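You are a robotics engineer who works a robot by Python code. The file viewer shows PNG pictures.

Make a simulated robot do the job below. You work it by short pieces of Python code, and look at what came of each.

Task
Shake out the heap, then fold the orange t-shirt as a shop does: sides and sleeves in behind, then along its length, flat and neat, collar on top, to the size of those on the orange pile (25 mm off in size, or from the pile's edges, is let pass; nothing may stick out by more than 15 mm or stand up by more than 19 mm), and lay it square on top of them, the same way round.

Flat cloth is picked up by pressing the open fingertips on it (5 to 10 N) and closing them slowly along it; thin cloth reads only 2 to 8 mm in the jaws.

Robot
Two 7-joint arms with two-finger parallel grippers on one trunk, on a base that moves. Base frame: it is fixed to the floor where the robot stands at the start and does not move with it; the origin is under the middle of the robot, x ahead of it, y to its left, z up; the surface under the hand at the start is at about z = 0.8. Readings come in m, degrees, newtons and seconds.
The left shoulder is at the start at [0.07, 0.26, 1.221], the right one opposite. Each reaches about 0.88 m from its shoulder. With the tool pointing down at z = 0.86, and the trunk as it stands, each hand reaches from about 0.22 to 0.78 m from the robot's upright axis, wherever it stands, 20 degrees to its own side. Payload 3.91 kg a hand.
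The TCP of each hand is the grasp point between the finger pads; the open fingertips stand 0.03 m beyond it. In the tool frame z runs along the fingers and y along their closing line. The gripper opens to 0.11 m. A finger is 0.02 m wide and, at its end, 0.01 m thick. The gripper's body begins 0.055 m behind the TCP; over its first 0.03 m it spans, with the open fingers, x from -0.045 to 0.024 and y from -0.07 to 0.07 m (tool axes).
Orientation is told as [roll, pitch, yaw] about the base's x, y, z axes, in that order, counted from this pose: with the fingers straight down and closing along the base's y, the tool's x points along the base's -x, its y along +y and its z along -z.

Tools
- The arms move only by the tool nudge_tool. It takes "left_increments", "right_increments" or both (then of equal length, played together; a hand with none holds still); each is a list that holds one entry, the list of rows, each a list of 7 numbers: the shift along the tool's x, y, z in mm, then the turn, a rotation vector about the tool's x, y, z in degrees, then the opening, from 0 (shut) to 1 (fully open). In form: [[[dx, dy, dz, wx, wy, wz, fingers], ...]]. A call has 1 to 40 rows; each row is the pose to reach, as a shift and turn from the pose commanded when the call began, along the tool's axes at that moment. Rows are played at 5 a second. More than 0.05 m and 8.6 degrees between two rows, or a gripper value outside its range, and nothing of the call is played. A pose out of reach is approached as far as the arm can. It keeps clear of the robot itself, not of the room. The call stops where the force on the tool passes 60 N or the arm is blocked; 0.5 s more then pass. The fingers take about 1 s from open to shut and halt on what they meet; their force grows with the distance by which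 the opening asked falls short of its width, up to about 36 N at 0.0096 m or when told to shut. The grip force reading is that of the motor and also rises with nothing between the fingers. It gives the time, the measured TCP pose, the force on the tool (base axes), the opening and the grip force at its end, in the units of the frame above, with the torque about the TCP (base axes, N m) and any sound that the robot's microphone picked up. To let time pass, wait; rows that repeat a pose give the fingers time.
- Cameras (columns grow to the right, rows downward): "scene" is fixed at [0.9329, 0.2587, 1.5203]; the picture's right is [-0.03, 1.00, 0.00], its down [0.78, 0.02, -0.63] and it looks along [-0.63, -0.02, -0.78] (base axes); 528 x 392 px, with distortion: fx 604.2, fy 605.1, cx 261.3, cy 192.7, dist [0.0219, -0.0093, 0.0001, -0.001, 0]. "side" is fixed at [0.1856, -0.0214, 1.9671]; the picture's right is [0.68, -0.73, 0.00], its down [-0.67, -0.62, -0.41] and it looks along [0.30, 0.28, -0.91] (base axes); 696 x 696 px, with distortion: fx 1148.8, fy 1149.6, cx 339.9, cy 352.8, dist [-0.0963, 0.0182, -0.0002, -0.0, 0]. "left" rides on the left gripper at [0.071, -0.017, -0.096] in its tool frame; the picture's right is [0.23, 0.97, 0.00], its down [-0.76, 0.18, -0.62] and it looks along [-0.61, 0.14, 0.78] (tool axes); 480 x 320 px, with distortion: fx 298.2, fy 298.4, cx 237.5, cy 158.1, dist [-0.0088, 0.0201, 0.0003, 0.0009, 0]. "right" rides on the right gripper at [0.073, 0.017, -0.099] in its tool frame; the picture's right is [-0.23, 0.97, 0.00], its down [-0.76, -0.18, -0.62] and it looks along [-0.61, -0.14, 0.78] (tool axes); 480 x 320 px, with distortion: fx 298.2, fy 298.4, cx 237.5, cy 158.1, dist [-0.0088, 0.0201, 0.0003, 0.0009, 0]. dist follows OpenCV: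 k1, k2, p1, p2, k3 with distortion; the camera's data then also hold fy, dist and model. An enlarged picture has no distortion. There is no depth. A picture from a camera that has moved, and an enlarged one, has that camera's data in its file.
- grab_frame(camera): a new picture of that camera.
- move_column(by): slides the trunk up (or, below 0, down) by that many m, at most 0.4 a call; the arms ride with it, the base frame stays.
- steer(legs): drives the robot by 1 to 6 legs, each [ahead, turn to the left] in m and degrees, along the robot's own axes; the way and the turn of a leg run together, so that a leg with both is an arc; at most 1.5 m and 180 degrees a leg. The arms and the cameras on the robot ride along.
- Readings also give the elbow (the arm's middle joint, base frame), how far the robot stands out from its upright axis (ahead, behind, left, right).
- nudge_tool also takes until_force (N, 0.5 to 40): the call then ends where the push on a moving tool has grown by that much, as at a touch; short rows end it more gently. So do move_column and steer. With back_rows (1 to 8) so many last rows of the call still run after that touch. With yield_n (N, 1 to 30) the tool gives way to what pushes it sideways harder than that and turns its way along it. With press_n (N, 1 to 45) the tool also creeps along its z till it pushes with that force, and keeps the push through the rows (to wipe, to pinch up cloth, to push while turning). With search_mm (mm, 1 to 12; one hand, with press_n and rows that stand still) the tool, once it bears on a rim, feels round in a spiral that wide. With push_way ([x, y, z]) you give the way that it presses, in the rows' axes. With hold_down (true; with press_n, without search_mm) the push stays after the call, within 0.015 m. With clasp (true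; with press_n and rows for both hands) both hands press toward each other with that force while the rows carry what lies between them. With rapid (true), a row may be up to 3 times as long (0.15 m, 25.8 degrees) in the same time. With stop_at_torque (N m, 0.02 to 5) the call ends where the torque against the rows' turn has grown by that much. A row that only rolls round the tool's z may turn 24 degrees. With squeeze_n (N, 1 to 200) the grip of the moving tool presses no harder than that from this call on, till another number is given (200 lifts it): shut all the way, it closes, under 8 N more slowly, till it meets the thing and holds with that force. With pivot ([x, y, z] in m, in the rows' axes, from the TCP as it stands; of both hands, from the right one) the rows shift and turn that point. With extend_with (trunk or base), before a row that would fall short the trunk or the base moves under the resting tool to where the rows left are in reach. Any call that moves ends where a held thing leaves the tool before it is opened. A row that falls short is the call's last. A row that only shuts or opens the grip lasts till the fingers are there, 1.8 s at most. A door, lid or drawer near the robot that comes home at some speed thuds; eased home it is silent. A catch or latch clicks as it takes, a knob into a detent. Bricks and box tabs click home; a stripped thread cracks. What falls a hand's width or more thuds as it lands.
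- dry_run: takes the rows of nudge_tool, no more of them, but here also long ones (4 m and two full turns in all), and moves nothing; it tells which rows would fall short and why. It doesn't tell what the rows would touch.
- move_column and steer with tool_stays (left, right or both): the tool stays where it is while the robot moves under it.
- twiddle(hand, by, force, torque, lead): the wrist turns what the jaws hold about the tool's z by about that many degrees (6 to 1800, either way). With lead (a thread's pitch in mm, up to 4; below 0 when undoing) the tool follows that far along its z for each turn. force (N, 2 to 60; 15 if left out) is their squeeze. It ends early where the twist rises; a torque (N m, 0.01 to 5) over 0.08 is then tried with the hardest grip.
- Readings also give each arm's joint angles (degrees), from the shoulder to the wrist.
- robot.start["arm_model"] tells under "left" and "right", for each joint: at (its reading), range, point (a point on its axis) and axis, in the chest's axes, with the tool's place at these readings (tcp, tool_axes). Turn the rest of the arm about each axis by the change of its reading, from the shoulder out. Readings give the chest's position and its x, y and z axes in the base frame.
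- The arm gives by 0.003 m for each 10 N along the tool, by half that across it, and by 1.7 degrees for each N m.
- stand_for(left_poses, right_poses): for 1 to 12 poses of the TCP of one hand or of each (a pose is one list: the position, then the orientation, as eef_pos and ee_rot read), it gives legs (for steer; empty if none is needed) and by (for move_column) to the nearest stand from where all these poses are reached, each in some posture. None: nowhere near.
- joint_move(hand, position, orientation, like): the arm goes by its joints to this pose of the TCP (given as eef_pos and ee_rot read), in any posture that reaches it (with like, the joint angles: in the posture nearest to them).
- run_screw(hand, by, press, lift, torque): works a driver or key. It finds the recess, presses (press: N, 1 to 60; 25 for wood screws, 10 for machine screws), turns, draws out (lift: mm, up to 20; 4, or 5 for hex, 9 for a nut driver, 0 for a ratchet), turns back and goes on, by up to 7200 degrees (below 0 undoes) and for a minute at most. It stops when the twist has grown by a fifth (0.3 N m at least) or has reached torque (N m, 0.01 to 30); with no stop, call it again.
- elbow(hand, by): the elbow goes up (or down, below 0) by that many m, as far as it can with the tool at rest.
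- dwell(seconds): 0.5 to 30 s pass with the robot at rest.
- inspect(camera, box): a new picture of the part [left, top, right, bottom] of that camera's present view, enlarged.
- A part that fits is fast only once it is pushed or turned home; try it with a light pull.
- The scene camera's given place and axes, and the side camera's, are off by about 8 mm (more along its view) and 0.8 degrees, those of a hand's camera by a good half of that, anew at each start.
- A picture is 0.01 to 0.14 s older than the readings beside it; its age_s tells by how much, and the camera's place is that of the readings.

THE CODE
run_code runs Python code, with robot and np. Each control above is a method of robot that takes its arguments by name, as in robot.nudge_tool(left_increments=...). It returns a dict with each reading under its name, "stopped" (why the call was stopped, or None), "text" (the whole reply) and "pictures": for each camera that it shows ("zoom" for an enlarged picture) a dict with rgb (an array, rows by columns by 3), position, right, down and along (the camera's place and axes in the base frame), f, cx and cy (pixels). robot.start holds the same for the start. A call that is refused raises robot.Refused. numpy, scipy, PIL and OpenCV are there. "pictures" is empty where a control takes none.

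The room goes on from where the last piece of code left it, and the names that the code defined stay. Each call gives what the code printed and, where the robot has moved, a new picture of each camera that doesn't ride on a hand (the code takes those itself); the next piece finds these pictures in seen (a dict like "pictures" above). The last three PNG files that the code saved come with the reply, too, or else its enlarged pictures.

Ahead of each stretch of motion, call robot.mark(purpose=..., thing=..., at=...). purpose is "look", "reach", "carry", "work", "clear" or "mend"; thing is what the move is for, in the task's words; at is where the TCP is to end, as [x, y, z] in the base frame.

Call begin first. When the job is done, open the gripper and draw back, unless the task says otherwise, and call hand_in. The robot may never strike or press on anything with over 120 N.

Request:
begin()

```text
The code runs in /workdir/runs/start0.
time: 0.0
left_eef_pos: [0.4016, 0.4867, 1.0515]
left_ee_rot: [0.0, 0.0, 0.0]
left_wrist_force: [0.0, 0.0, 0.0]
left_moment: [0.0, 0.0, 0.0]
left_grip_width: 0.11
left_gripper_force: 0.1
left_joint angles: [-25.5, 124.4, 14.7, 118.4, -61.9, 19.9, 135.6]
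left_elbow: [0.192, 0.568, 1.407]
right_eef_pos: [0.456, 0.0104, 1.0361]
right_ee_rot: [-0.1, 0.1, 0.1]
right_wrist_force: [0.0, 0.0, 0.0]
right_moment: [0.0, 0.0, 0.0]
right_grip_width: 0.11
right_gripper_force: 0.1
right_joint angles: [131.0, -10.1, -131.7, 103.8, -33.9, 29.2, -156.8]
right_elbow: [0.362, -0.171, 1.447]
trunk travel left (down, up): [-0.731, 0.209]
robot x, y, heading: [-0.0019, -0.0008, -0.0]
stands out: [0.51, 0.28, 0.65, 0.33]
chest position: [0.0002, 0.0003, 1.221]
chest axes: [[1.0, 0.0, -0.0002], [0.0, 1.0, -0.0002], [0.0002, 0.0002, 1.0]]
at 0 s; pictures: scene, side
```

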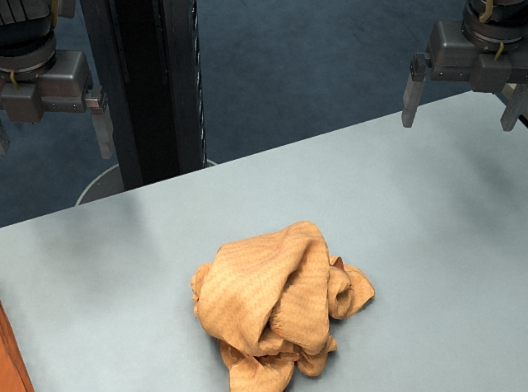

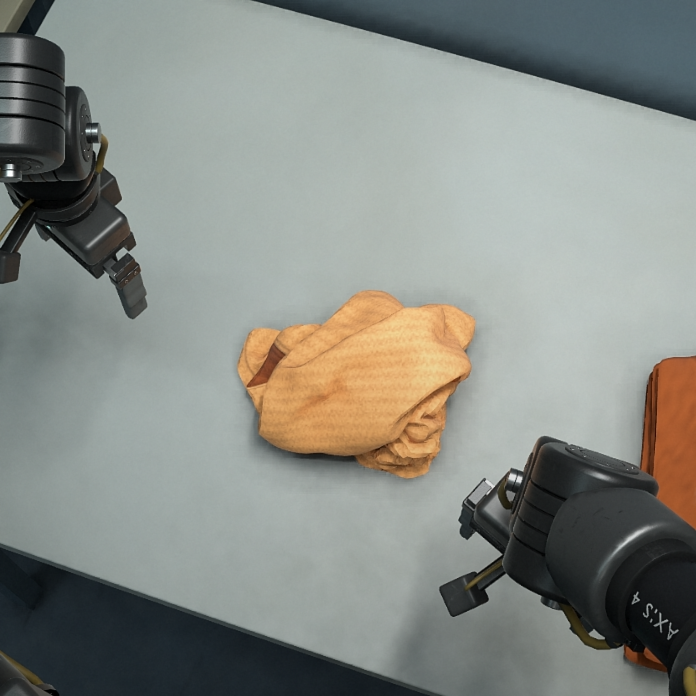

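```python
import numpy as np, cv2, os
from PIL import Image
print(os.getcwd())
print(robot.start.keys())
for k,v in robot.start.items():
    if k not in('pictures','text'): print(k, v)
P={}
for c in ['scene','side','left','right']:
    r=robot.grab_frame(camera=c)
    p=r['pictures'][c]; P[c]=p
    print(c,{k:v for k,v in p.items() if k!='rgb'})
    Image.fromarray(p['rgb']).save(f'{c}0.png')
a=np.hstack([P['left']['rgb'],P['right']['rgb']])
Image.fromarray(a).resize((1920,640),Image.LANCZOS).save('hands0.png')
```

```text
/workdir/runs/start0
dict_keys(['stopped', 'text', 'time', 'left_eef_pos', 'left_ee_rot', 'left_wrist_force', 'left_moment', 'left_grip_width', 'left_gripper_force', 'left_joint angles', 'left_elbow', 'right_eef_pos', 'right_ee_rot', 'right_wrist_force', 'right_moment', 'right_grip_width', 'right_gripper_force', 'right_joint angles', 'right_elbow', 'trunk travel left (down, up)', 'robot x, y, heading', 'stands out', 'chest position', 'chest axes', 'pictures', 'arm_model'])
stopped None
time 0.0
left_eef_pos [0.4016, 0.4867, 1.0515]
left_ee_rot [0.0, 0.0, 0.0]
left_wrist_force [0.0, 0.0, 0.0]
left_moment [0.0, 0.0, 0.0]
left_grip_width 0.11
left_gripper_force 0.1
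left_joint angles [-25.5, 124.4, 14.7, 118.4, -61.9, 19.9, 135.6]
left_elbow [0.192, 0.568, 1.407]
right_eef_pos [0.456, 0.0104, 1.0361]
right_ee_rot [-0.1, 0.1, 0.1]
right_wrist_force [0.0, 0.0, 0.0]
right_moment [0.0, 0.0, 0.0]
right_grip_width 0.11
right_gripper_force 0.1
right_joint angles [131.0, -10.1, -131.7, 103.8, -33.9, 29.2, -156.8]
right_elbow [0.362, -0.171, 1.447]
trunk travel left (down, up) [-0.731, 0.209]
robot x, y, heading [-0.0019, -0.0008, -0.0]
stands out [0.51, 0.28, 0.65, 0.33]
chest position [0.0002, 0.0003, 1.221]
chest axes [[1.0, 0.0, -0.0002], [0.0, 1.0, -0.0002], [0.0002, 0.0002, 1.0]]
arm_model {'left': {'at': [-25.49, 124.38, 14.68, 118.42, -61.89, 19.86, 135.63], 'range': [[-66.0, 170.0], [-23.0, 147.0], [-147.0, 147.0], [2.0, 144.0], [-84.0, 84.0], [-115.0, 115.0], [-172.0, 172.0]], 'point': [[0.0698, 0.1875, 0.0001], [0.0698, 0.2599, 0.0001], [0.0974, 0.3535, 0.058], [0.1916, 0.5677, 0.1861], [0.3822, 0.4677, 0.0939], [0.4011, 0.4862, 0.021], [0.4011, 0.4862, -0.034]], 'axis': [[0.0, -1.0, -0.0002], [0.9028, 0.0001, -0.4301], [-0.2429, -0.8251, -0.51], [-0.1147, 0.5465, -0.8296], [-0.672, -0.6577, -0.3404], [-0.6993, 0.7148, -0.0003], [-0.0007, -0.0002, 1.0]], 'slides': [False, False, False, False, False, False, False], 'tcp': [0.4012, 0.4862, -0.169], 'tool_axes': [[-1.0, 0.0, -0.0007], [0.0, 1.0, 0.0002], [0.0007, 0.0002, -1.0]]}, 'right': {'at': [131.01, -10.12, -131.72, 103.83, -33.94, 29.21, -156.81], 'range': [[-66.0, 170.0], [-23.0, 147.0], [-147.0, 147.0], [2.0, 144.0], [-84.0, 84.0], [-115.0, 115.0], [-172.0, 172.0]], 'point': [[0.0698, -0.1881, 0.0], [0.0698, -0.2604, 0.0], [0.1541, -0.2405, 0.0734], [0.3613, -0.1712, 0.2263], [0.4211, -0.0046, 0.073], [0.4558, 0.0102, 0.0053], [0.4558, 0.0101, -0.0497]], 'axis': [[0.0, -1.0,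 -0.0002], [0.6563, 0.0002, -0.7545], [0.7428, 0.1755, 0.6461], [-0.5781, 0.6551, 0.4866], [0.802, 0.3461, 0.4868], [-0.3956, 0.9184, -0.0013], [-0.0007, -0.0017, -1.0]], 'slides': [False, False, False, False, False, False, False], 'tcp': [0.4557, 0.0099, -0.1847], 'tool_axes': [[-1.0, -0.0019, 0.0007], [-0.0019, 1.0, -0.0017], [-0.0007, -0.0017, -1.0]]}}
scene {'position': array([0.9329, 0.2587, 1.5203]), 'right': array([-0.027 ,  0.9996,  0.    ]), 'down': array([ 0.7797,  0.0211, -0.6258]), 'along': array([-0.6255, -0.0169, -0.78  ]), 'f': 604.2, 'cx': 261.3, 'cy': 192.7, 'fy': 605.1, 'dist': array([ 0.0219, -0.0093,  0.0001, -0.001 ,  0.    ]), 'model': 'radial', 'age_s': 0.09}
side {'position': array([ 0.1856, -0.0214,  1.9671]), 'right': array([ 0.6817, -0.7316,  0.    ]), 'down': array([-0.6668, -0.6213, -0.4116]), 'along': array([ 0.3011,  0.2806, -0.9114]), 'f': 1148.8, 'cx': 339.9, 'cy': 352.8, 'fy': 1149.6, 'dist': array([-0.0963,  0.0182, -0.0002, -0.    ,  0.    ]), 'model': 'radial', 'age_s': 0.086}
left {'position': array([0.3299, 0.4689, 1.147 ]), 'right': array([-2.253e-01,  9.742e-01,  1.000e-04]), 'down': array([0.7615, 0.176 , 0.6237]), 'along': array([ 0.6077,  0.1406, -0.7816]), 'f': 298.2, 'cx': 237.5, 'cy': 158.1, 'fy': 298.4, 'dist': array([-0.0088,  0.0201,  0.0003,  0.0009,  0.    ]), 'model': 'radial', 'age_s': 0.038}
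right {'position': array([0.3838, 0.0275, 1.1345]), 'right': array([ 0.2273,  0.9739, -0.0018]), 'down': array([ 0.7621, -0.1767,  0.623 ]), 'along': array([ 0.6064, -0.1429, -0.7823]), 'f': 298.2, 'cx': 237.5, 'cy': 158.1, 'fy': 298.4, 'dist': array([-0.0088,  0.0201,  0.0003,  0.0009,  0.    ]), 'model': 'radial', 'age_s': 0.027}
at 0 s; pictures: left0.png, right0.png, hands0.png
```

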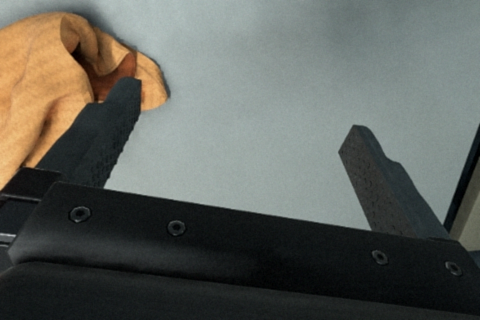

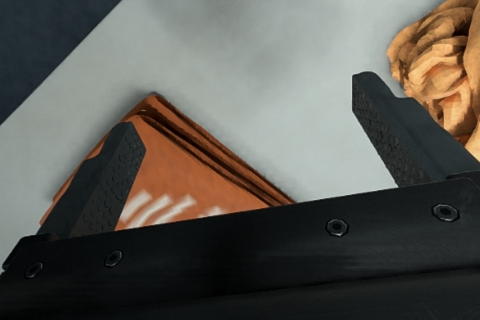

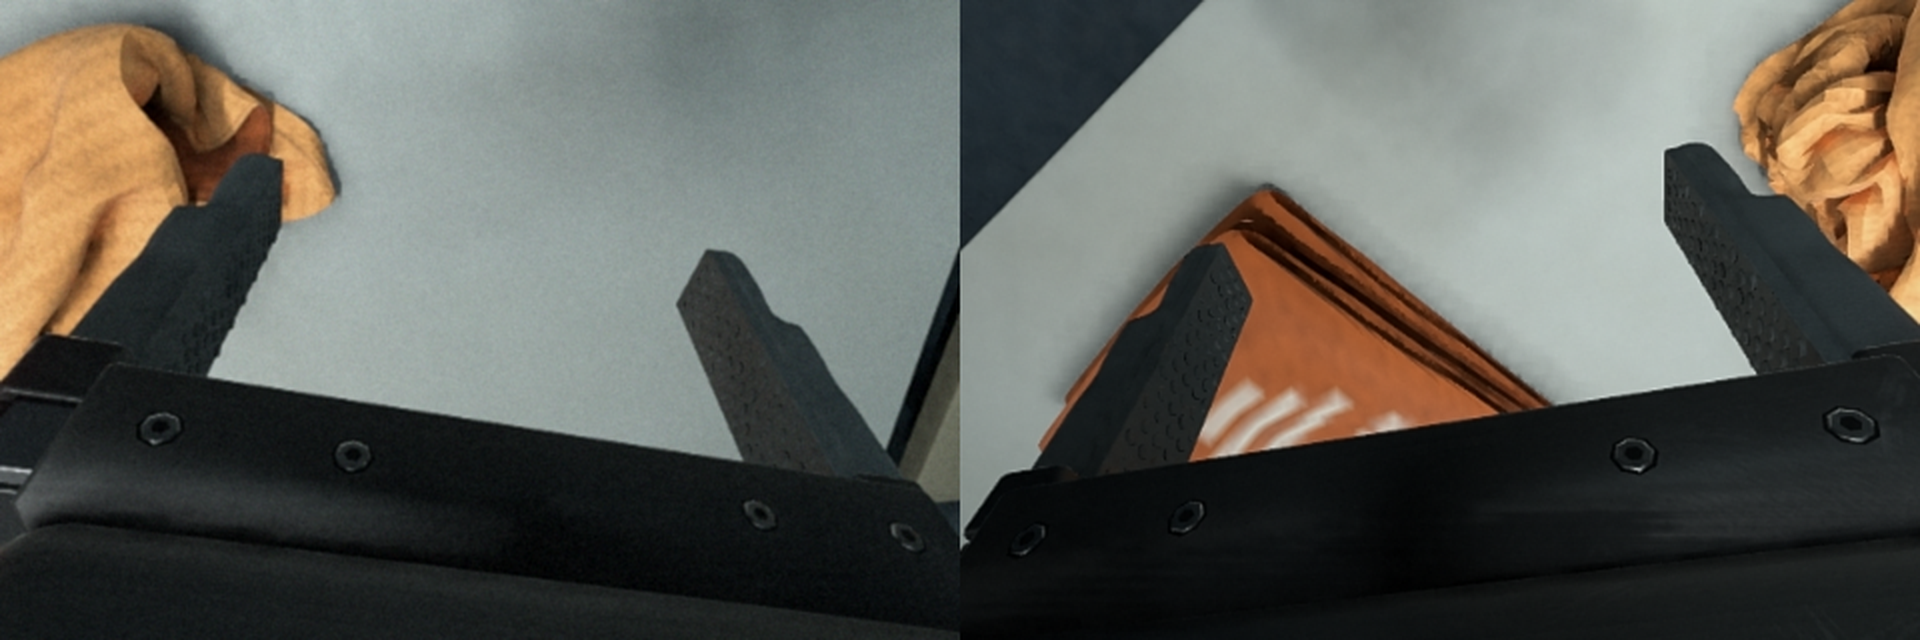

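```python
src = r'''
import numpy as np, cv2
from PIL import Image, ImageDraw
from scipy.spatial.transform import Rotation as Rot
def camKD(p):
    K=np.array([[p['f'],0,p['cx']],[0,p.get('fy',p['f']),p['cy']],[0,0,1.]])
    D=np.array(p.get('dist',np.zeros(5)),float) if p.get('dist',None) is not None else np.zeros(5)
    return K,D
def camR(p): return np.array([p['right'],p['down'],p['along']],float)
def proj(p,X):
    X=np.asarray(X,float).reshape(-1,3); K,D=camKD(p)
    Y=(X-p['position'])@camR(p).T
    x=Y[:,0]/Y[:,2]; y=Y[:,1]/Y[:,2]; r2=x*x+y*y
    k=1+D[0]*r2+D[1]*r2*r2+D[4]*r2**3
    xd=x*k+2*D[2]*x*y+D[3]*(r2+2*x*x); yd=y*k+D[2]*(r2+2*y*y)+2*D[3]*x*y
    uv=np.stack([K[0,0]*xd+K[0,2],K[1,1]*yd+K[1,2]],1)
    uv[(Y[:,2]<=0.01)|(r2>2)]=-1e4
    return uv
def ray(p,uv):
    K,D=camKD(p); uv=np.asarray(uv,float).reshape(-1,1,2)
    n=cv2.undistortPoints(uv,K,D).reshape(-1,2)
    d=np.c_[n,np.ones(len(n))]@camR(p)
    return d/np.linalg.norm(d,axis=1,keepdims=True)
def unproj(p,uv,z=0.8):
    d=ray(p,uv); t=(z-p['position'][2])/d[:,2]
    return p['position']+d*t[:,None]
def tri(*pairs):
    A=np.zeros((3,3));b=np.zeros(3);L=[]
    for p,uv in pairs:
        d=ray(p,uv)[0]; M=np.eye(3)-np.outer(d,d); A+=M; b+=M@p['position']; L.append((M,p['position']))
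    X=np.linalg.solve(A,b)
    return X,[float(np.linalg.norm(M@(X-o))) for M,o in L]
def ortho(p,z=0.8,xr=(0.1,1.2),yr=(-0.5,1.0),res=0.0015,grid=True,step=0.1):
    # picture up = +x, picture left = +y
    xs=np.arange(xr[1],xr[0],-res); ys=np.arange(yr[1],yr[0],-res)
    Yg,Xg=np.meshgrid(ys,xs)
    uv=proj(p,np.c_[Xg.ravel(),Yg.ravel(),np.full(Xg.size,z)]).reshape(Xg.shape+(2,)).astype(np.float32)
    im=cv2.remap(np.ascontiguousarray(p['rgb']),uv[...,0],uv[...,1],cv2.INTER_CUBIC)
    if grid:
        for x in np.arange(np.ceil(xr[0]/step)*step,xr[1],step):
            r=int(round((xr[1]-x)/res)); ov=im.copy(); cv2.line(ov,(0,r),(im.shape[1],r),(0,90,255),1); im=cv2.addWeighted(ov,.35,im,.65,0); cv2.putText(im,f'{x:.2f}',(2,r-2),0,0.4,(255,255,0),1)
        for y in np.arange(np.ceil(yr[0]/step)*step,yr[1],step):
            c=int(round((yr[1]-y)/res)); ov=im.copy(); cv2.line(ov,(c,0),(c,im.shape[0]),(0,90,255),1); im=cv2.addWeighted(ov,.35,im,.65,0); cv2.putText(im,f'{y:.2f}',(c+2,12),0,0.4,(255,255,0),1)
    return im
def save(im,name,s=1):
    I=Image.fromarray(im)
    if s!=1: I=I.resize((int(I.width*s),int(I.height*s)),Image.LANCZOS)
    I.save(name)
'''
open('helpers.py','w').write(src); exec(src)
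save(ortho(P['side']),'o_side.png'); save(ortho(P['scene']),'o_scene.png'); save(ortho(P['right']),'o_right.png')
print(unproj(P['side'],[[0,545],[385,695],[250,0],[695,120],[60,0],[0,0],[695,0],[695,695],[0,695]]))
print(unproj(P['scene'],[[0,228],[472,91],[500,97],[527,125]]))
```

```text
[[ 0.1669948   0.44787291  0.8       ]
 [ 0.32975347  0.05192618  0.8       ]
 [ 0.86129729  0.7690393   0.8       ]
 [ 1.10493754  0.23112705  0.8       ]
 [ 0.69253085  0.95461431  0.8       ]
 [ 0.63889613  1.01455083  0.8       ]
 [ 1.26520722  0.34307121  0.8       ]
 [ 0.53874756 -0.1768115   0.8       ]
 [ 0.06612648  0.33078587  0.8       ]]
[[ 0.43116538 -0.13464012  0.8       ]
 [ 0.11593489  0.6081343   0.8       ]
 [ 0.13031555  0.65384728  0.8       ]
 [ 0.19827954  0.68379351  0.8       ]]
at 0 s; pictures: o_side.png, o_scene.png, o_right.png
```

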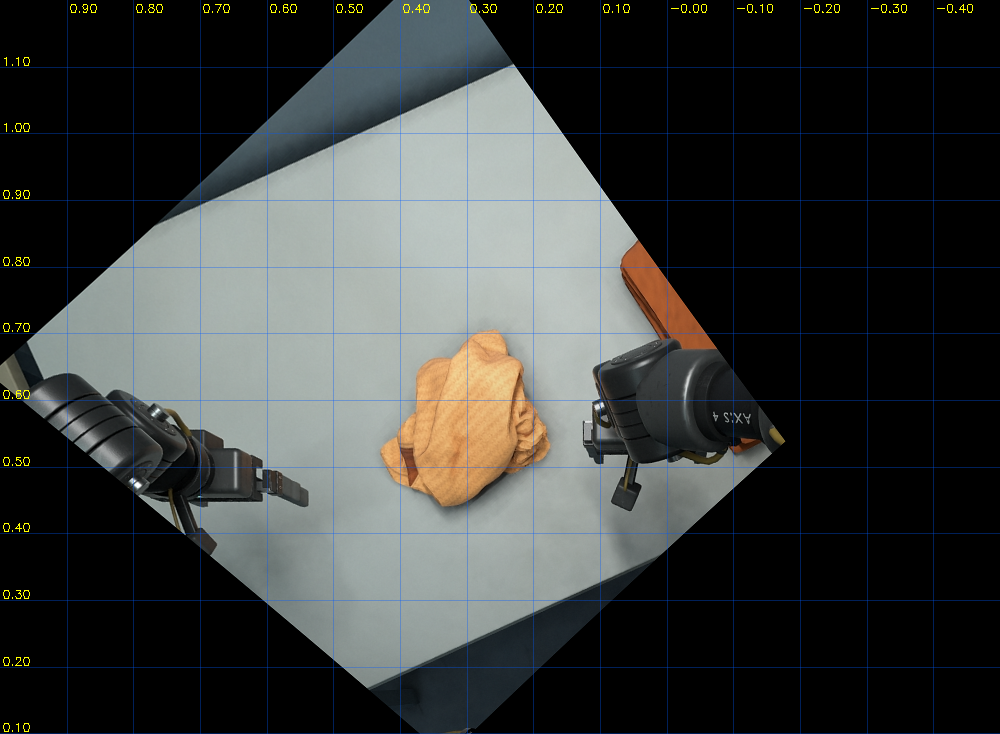

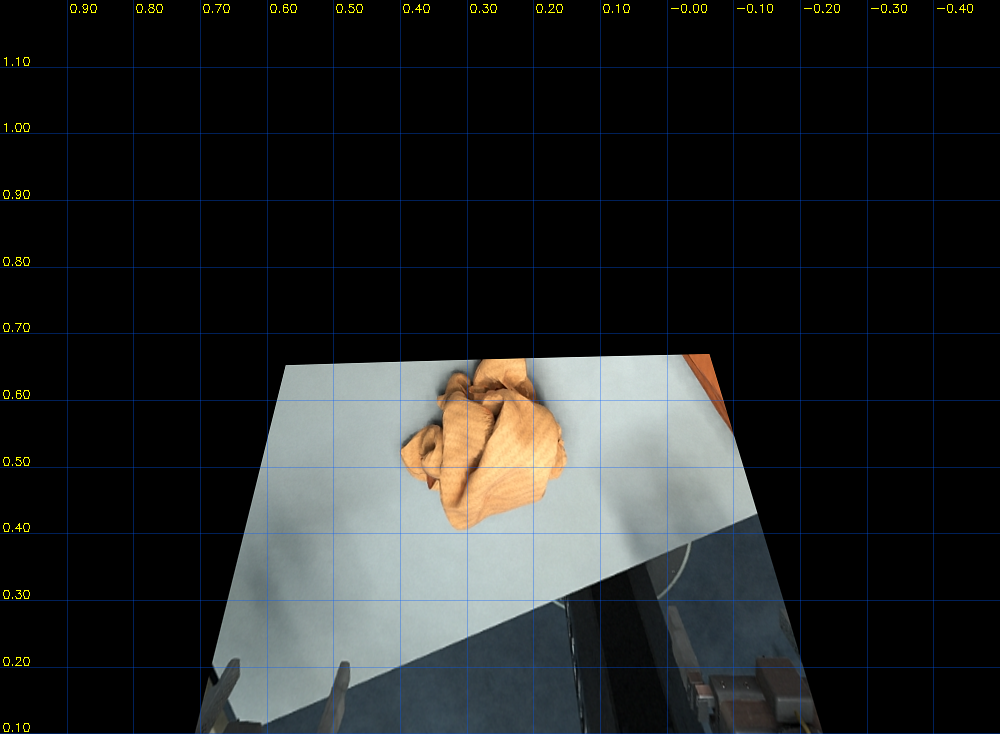

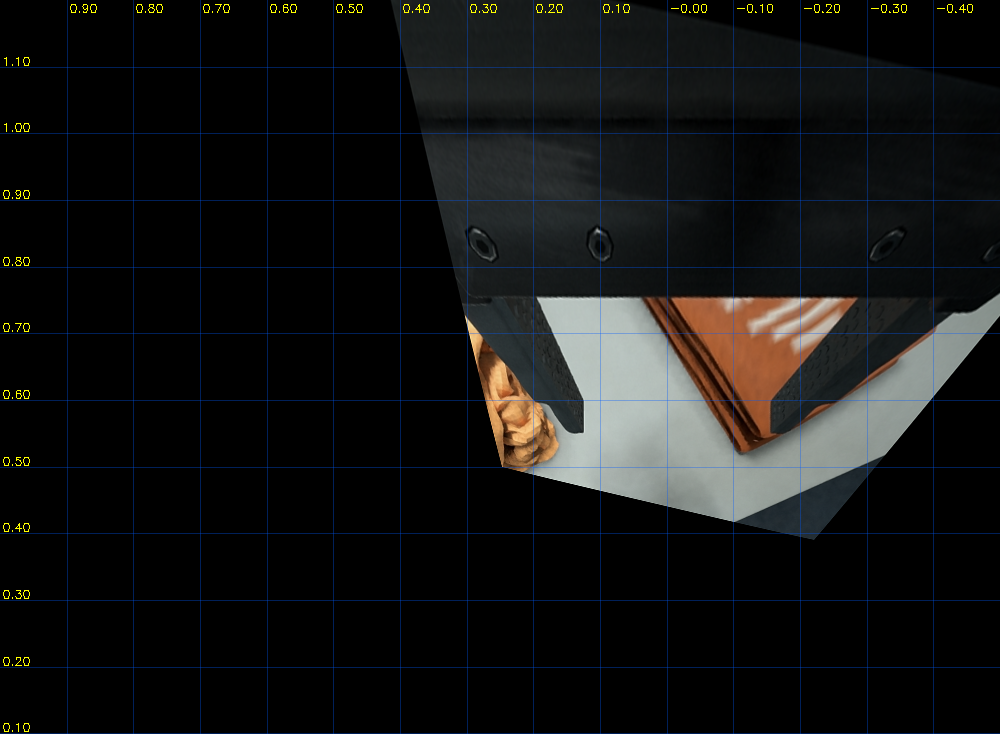

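```python
r=robot.inspect(camera='side',box=[220,260,500,500]); z1=r['pictures']['zoom']; print(z1['rgb'].shape,{k:v for k,v in z1.items() if k!='rgb'})
r=robot.inspect(camera='scene',box=[175,205,390,392]); z2=r['pictures']['zoom']; print(z2['rgb'].shape)
r=robot.inspect(camera='left',box=[0,0,200,180]); z3=r['pictures']['zoom']; print(z3['rgb'].shape)
save(z1['rgb'],'z1.png');save(z2['rgb'],'z2.png');save(z3['rgb'],'z3.png')
```

```text
(696, 696, 3) {'position': array([ 0.1856, -0.0214,  1.9671]), 'right': array([ 0.6817, -0.7316,  0.    ]), 'down': array([-0.6668, -0.6213, -0.4116]), 'along': array([ 0.3011,  0.2806, -0.9114]), 'f': 2846.8, 'cx': 297.9, 'cy': 280.1, 'age_s': 0.086}
(393, 528, 3)
(320, 480, 3)
at 0 s; pictures: z1.png, z2.png, z3.png
```

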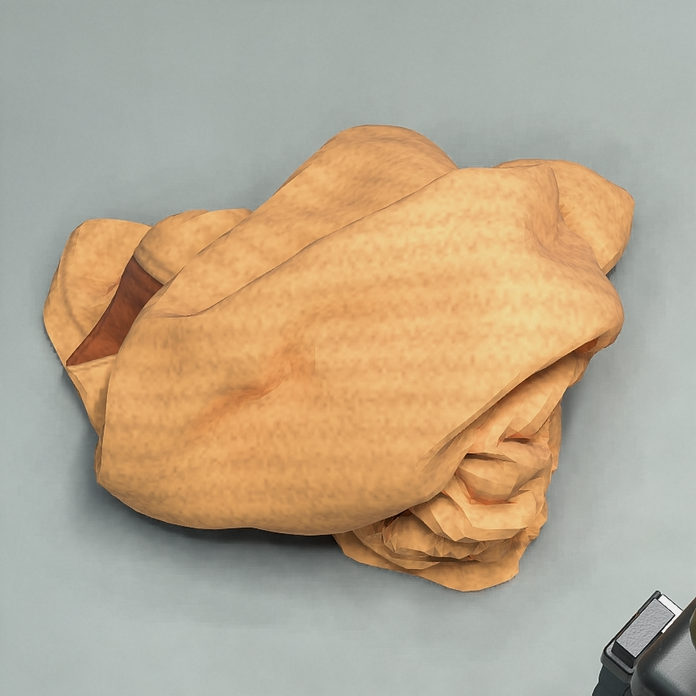

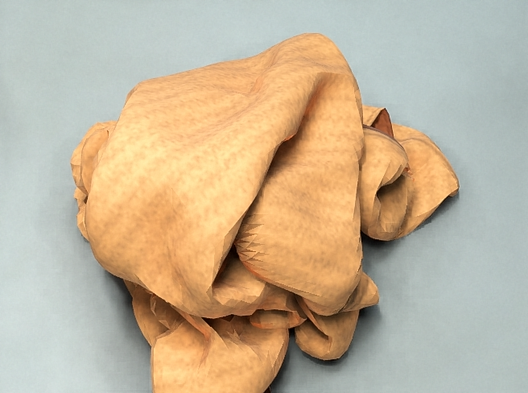

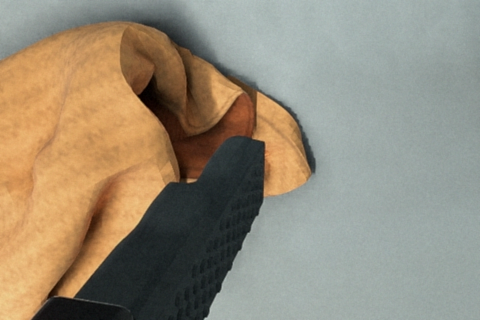

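```python
r=robot.inspect(camera='side',box=[225,305,341,421]); z1=r['pictures']['zoom']
r=robot.inspect(camera='scene',box=[300,245,390,335]); z2=r['pictures']['zoom']
r=robot.inspect(camera='left',box=[55,0,185,120]); z3=r['pictures']['zoom']
save(z1['rgb'],'z1.png',1.3);save(z2['rgb'],'z2.png',2);save(z3['rgb'],'z3.png',2)
```

```text
at 0 s; pictures: z1.png, z2.png, z3.png
```

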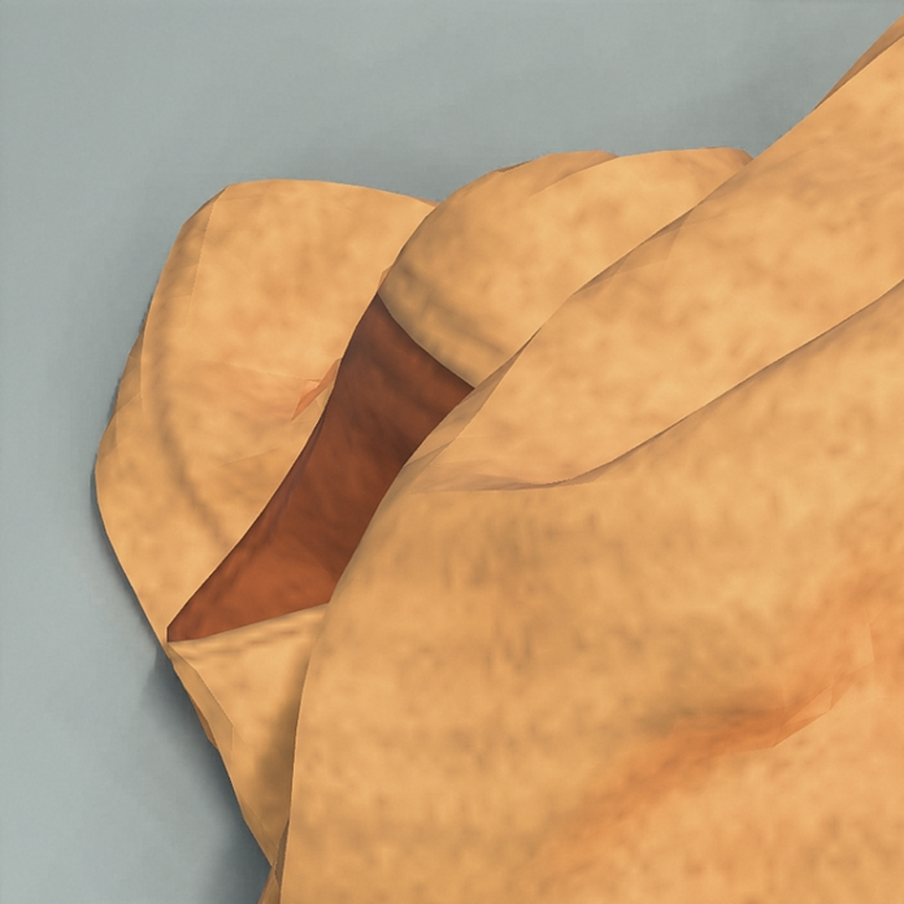

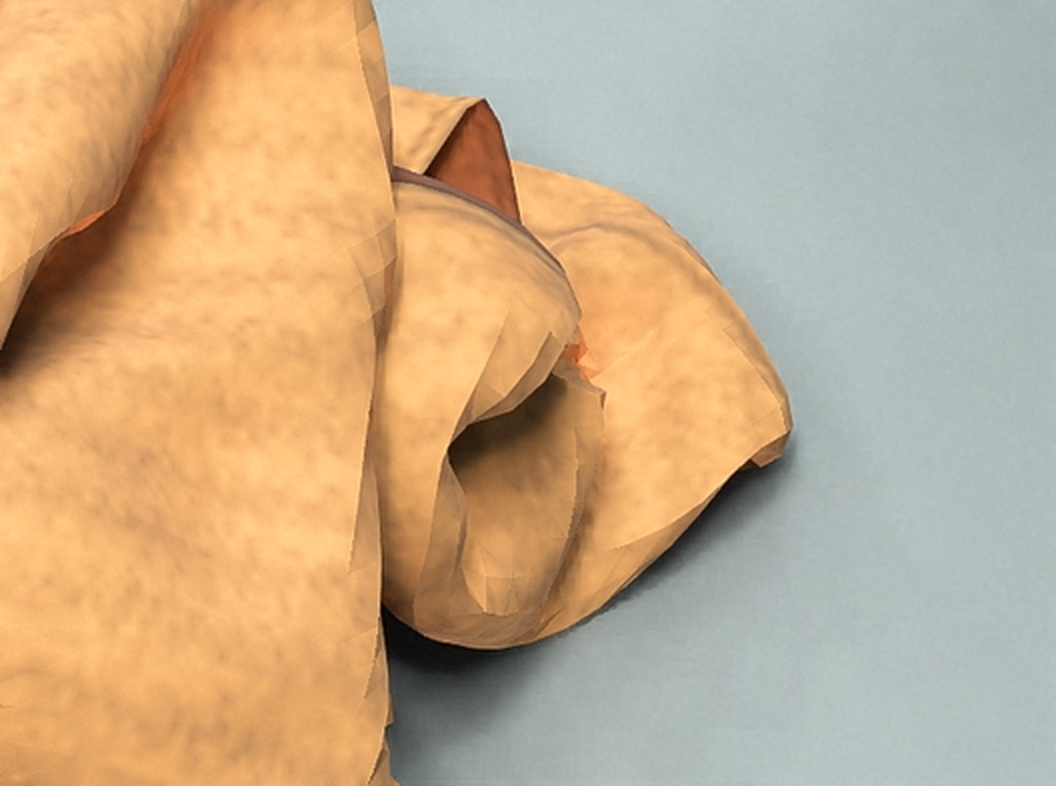

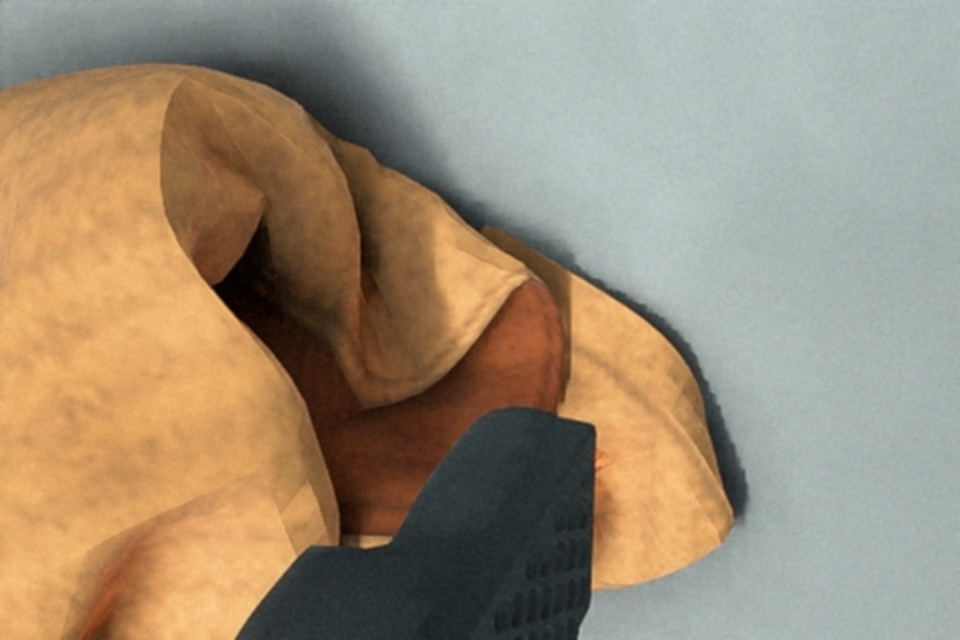

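```python
r=robot.inspect(camera='side',box=[0,0,140,140]); z1=r['pictures']['zoom']
r=robot.inspect(camera='scene',box=[408,60,528,150]); z2=r['pictures']['zoom']
r=robot.inspect(camera='left',box=[360,100,480,260]); z3=r['pictures']['zoom']
save(z1['rgb'],'z1.png');save(z2['rgb'],'z2.png',1.5);save(z3['rgb'],'z3.png',1.5)
print(tri((P['side'],[247,387]),(P['scene'],[341,257])))
print(tri((P['side'],[237,366]),(P['scene'],[375,292])))
print(tri((P['side'],[247,387]),(P['left'],[130,52])))
print(tri((P['side'],[259,433]),(P['scene'],[305,221])))
```

```text
(array([0.47042336, 0.36850367, 0.81093873]), [0.011911896798507573, 0.01191189679850743])
(array([0.49396578, 0.41836341, 0.75511756]), [0.00839401568288645, 0.008394015682886335])
(array([0.46720428, 0.37873788, 0.81691418]), [7.687707331374688e-05, 7.687707331357279e-05])
(array([0.43424991, 0.31470674, 0.84260966]), [0.009161290476232474, 0.009161290476232391])
at 0 s; pictures: z1.png, z2.png, z3.png
```

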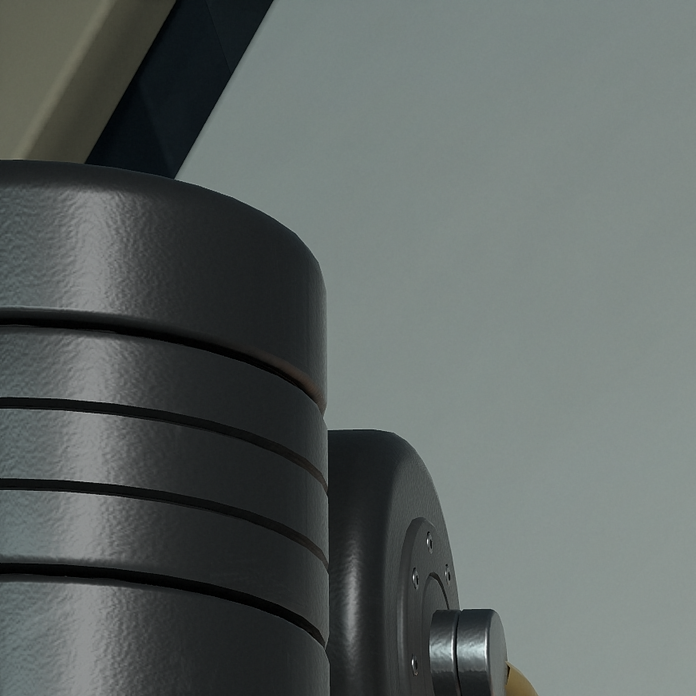

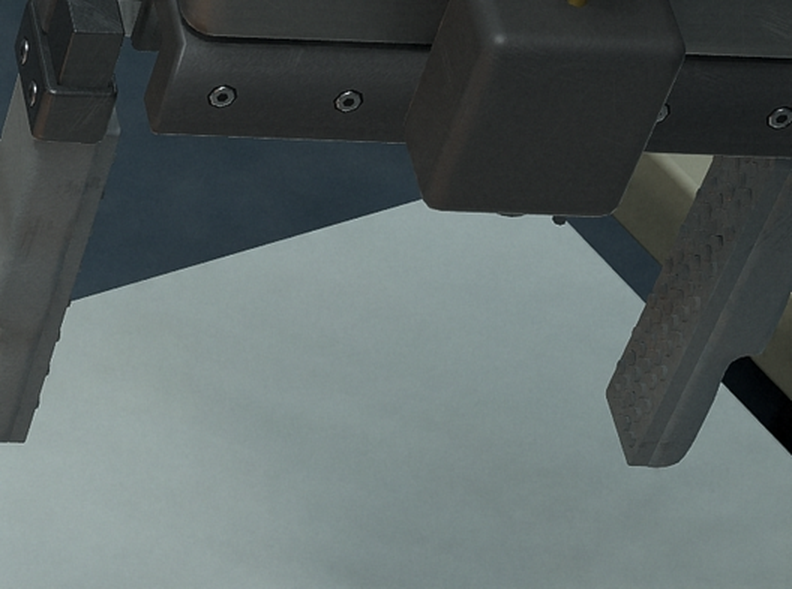

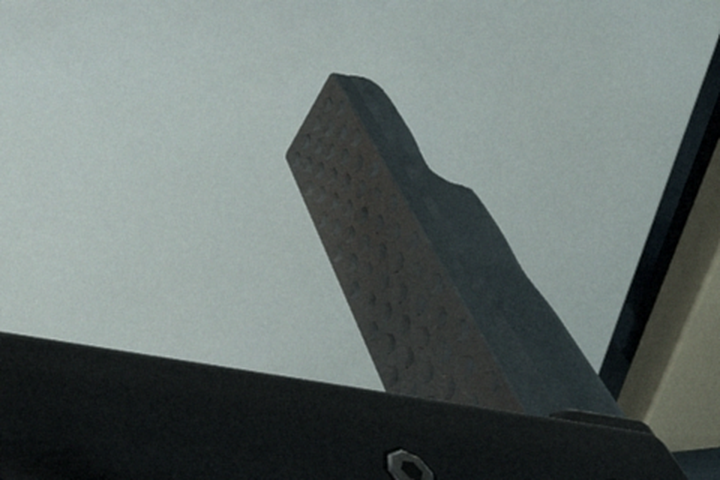

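```python
src2 = r'''
R0=np.diag([-1.,1,-1])
def Rm(rpy): return Rot.from_euler('xyz',rpy,degrees=True).as_matrix()@R0
def rpy_of(R): return Rot.from_matrix(R@R0.T).as_euler('xyz',degrees=True)
def tipcorners(pos,rpy,w):
    R=Rm(rpy); out=[]
    for s in(-1,1):
        for x in(-.01,.01):
            for t in(0,.01):
                out.append(np.array(pos)+R@np.array([x,s*(w/2+t),0.03]))
    return np.array(out)
def marks(p,X,s=1,col=(255,0,0),im=None):
    if im is None: im=cv2.resize(p['rgb'],None,fx=s,fy=s,interpolation=cv2.INTER_CUBIC)
    for u in proj(p,X):
        if abs(u).max()<5000: cv2.circle(im,(int((u[0]+.5)*s),int((u[1]+.5)*s)),2,col,-1)
    return im
'''
open('helpers.py','a').write(src2); exec(src2)
S=robot.start
TL=tipcorners(S['left_eef_pos'],S['left_ee_rot'],.11); TR=tipcorners(S['right_eef_pos'],S['right_ee_rot'],.11)
zs=[]
for cam,box in [('side',[70,230,186,346]),('scene',[385,60,528,166]),('scene',[0,80,143,186])]:
    z=robot.inspect(camera=cam,box=box)['pictures']['zoom']; zs.append(z)
for i,z in enumerate(zs): save(marks(z,np.r_[TL,TR],s=1 if i==0 else 2),f'z{i}.png')
print(proj(zs[0],TL)); print(proj(zs[1],TL)*2); print(proj(zs[2],TR)*2)
```

```text
[[ 4.66812673e+02  4.57068298e+02]
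 [ 5.11014835e+02  4.96452151e+02]
 [ 3.71953129e+02  5.41863381e+02]
 [ 4.16155300e+02  5.81700501e+02]
 [-4.36146007e+00  3.72550597e+01]
 [-4.58730802e+01  2.68462892e-01]
 [-9.91373293e+01  1.17294041e+02]
 [-1.40634237e+02  7.98950350e+01]]
[[ 259.71369079  411.33690036]
 [ 196.5722181   410.1452574 ]
 [ 242.74655074  324.78370739]
 [ 180.69871238  323.63280832]
 [ 956.25278779  424.4823954 ]
 [1019.75534493  425.68085297]
 [ 927.18760361  337.47911454]
 [ 989.58412223  338.63648113]]
[[ 6.32916504e+01  5.21862200e+02]
 [-6.23116873e-01  5.20587164e+02]
 [ 9.93280505e+01  4.28654559e+02]
 [ 3.65284739e+01  4.27420859e+02]
 [ 7.68103644e+02  5.35922491e+02]
 [ 8.32336940e+02  5.37203880e+02]
 [ 7.91812156e+02  4.42258437e+02]
 [ 8.54919187e+02  4.43498178e+02]]
at 0 s; pictures: z0.png, z1.png, z2.png
```

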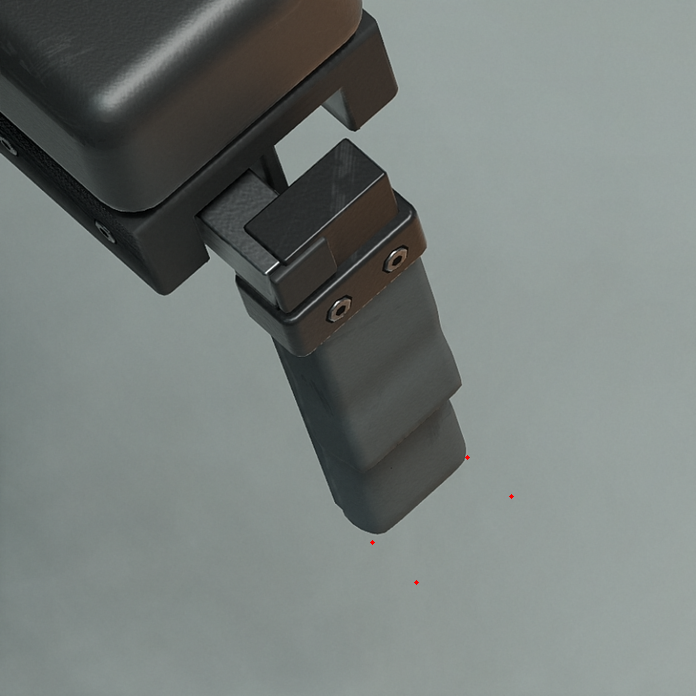

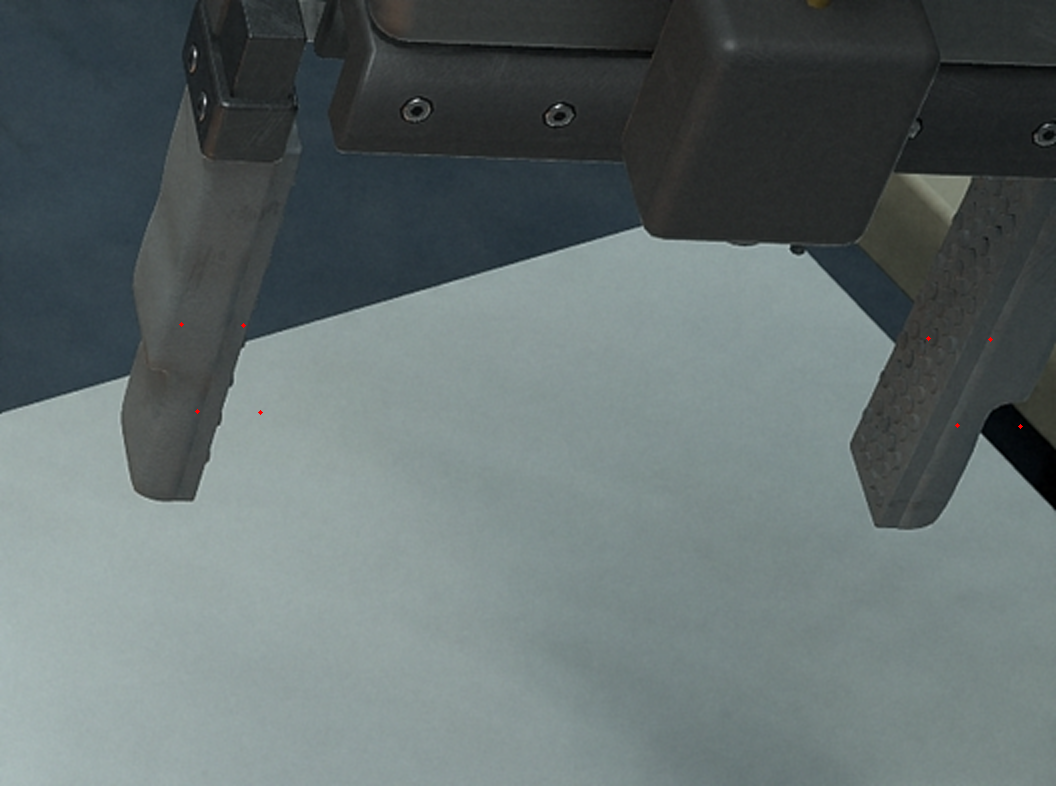

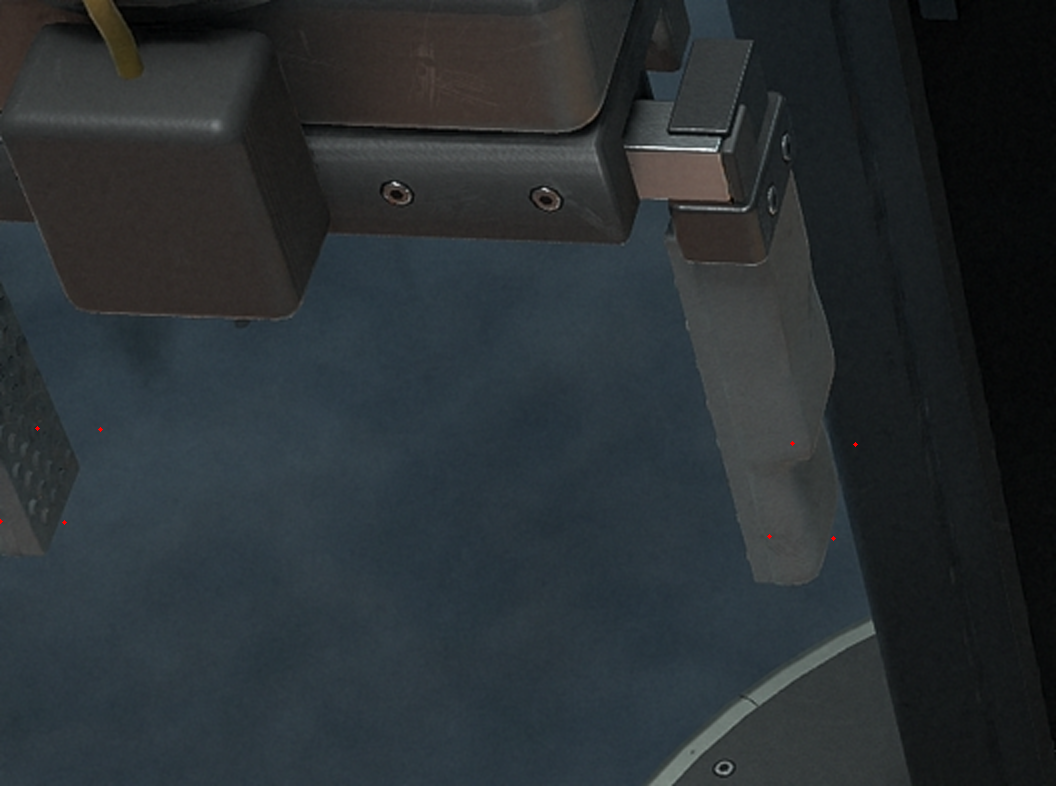

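```python
zh={}
for cam,T in(('left',TL),('right',TR)):
    a=[]
    for k,i in enumerate((0,4)):
        u=proj(P[cam],T[i:i+4]).mean(0)
        z=robot.inspect(camera=cam,box=[int(u[0]-45),int(u[1]-30),int(u[0]+45),int(u[1]+30)])['pictures']['zoom']; zh[cam,k]=z
        a.append(marks(z,T,s=2)); print(cam,k,(proj(z,T[i:i+4])*2).round(0).tolist())
    save(np.hstack(a),f'z_{cam}.png')
```

```text
left 0 [[612.0, 563.0], [380.0, 519.0], [608.0, 146.0], [355.0, 92.0]]
left 1 [[295.0, 479.0], [480.0, 515.0], [481.0, 142.0], [680.0, 184.0]]
right 0 [[665.0, 477.0], [483.0, 513.0], [484.0, 145.0], [289.0, 187.0]]
right 1 [[366.0, 557.0], [594.0, 512.0], [368.0, 144.0], [618.0, 90.0]]
at 0 s; pictures: z_left.png, z_right.png
```

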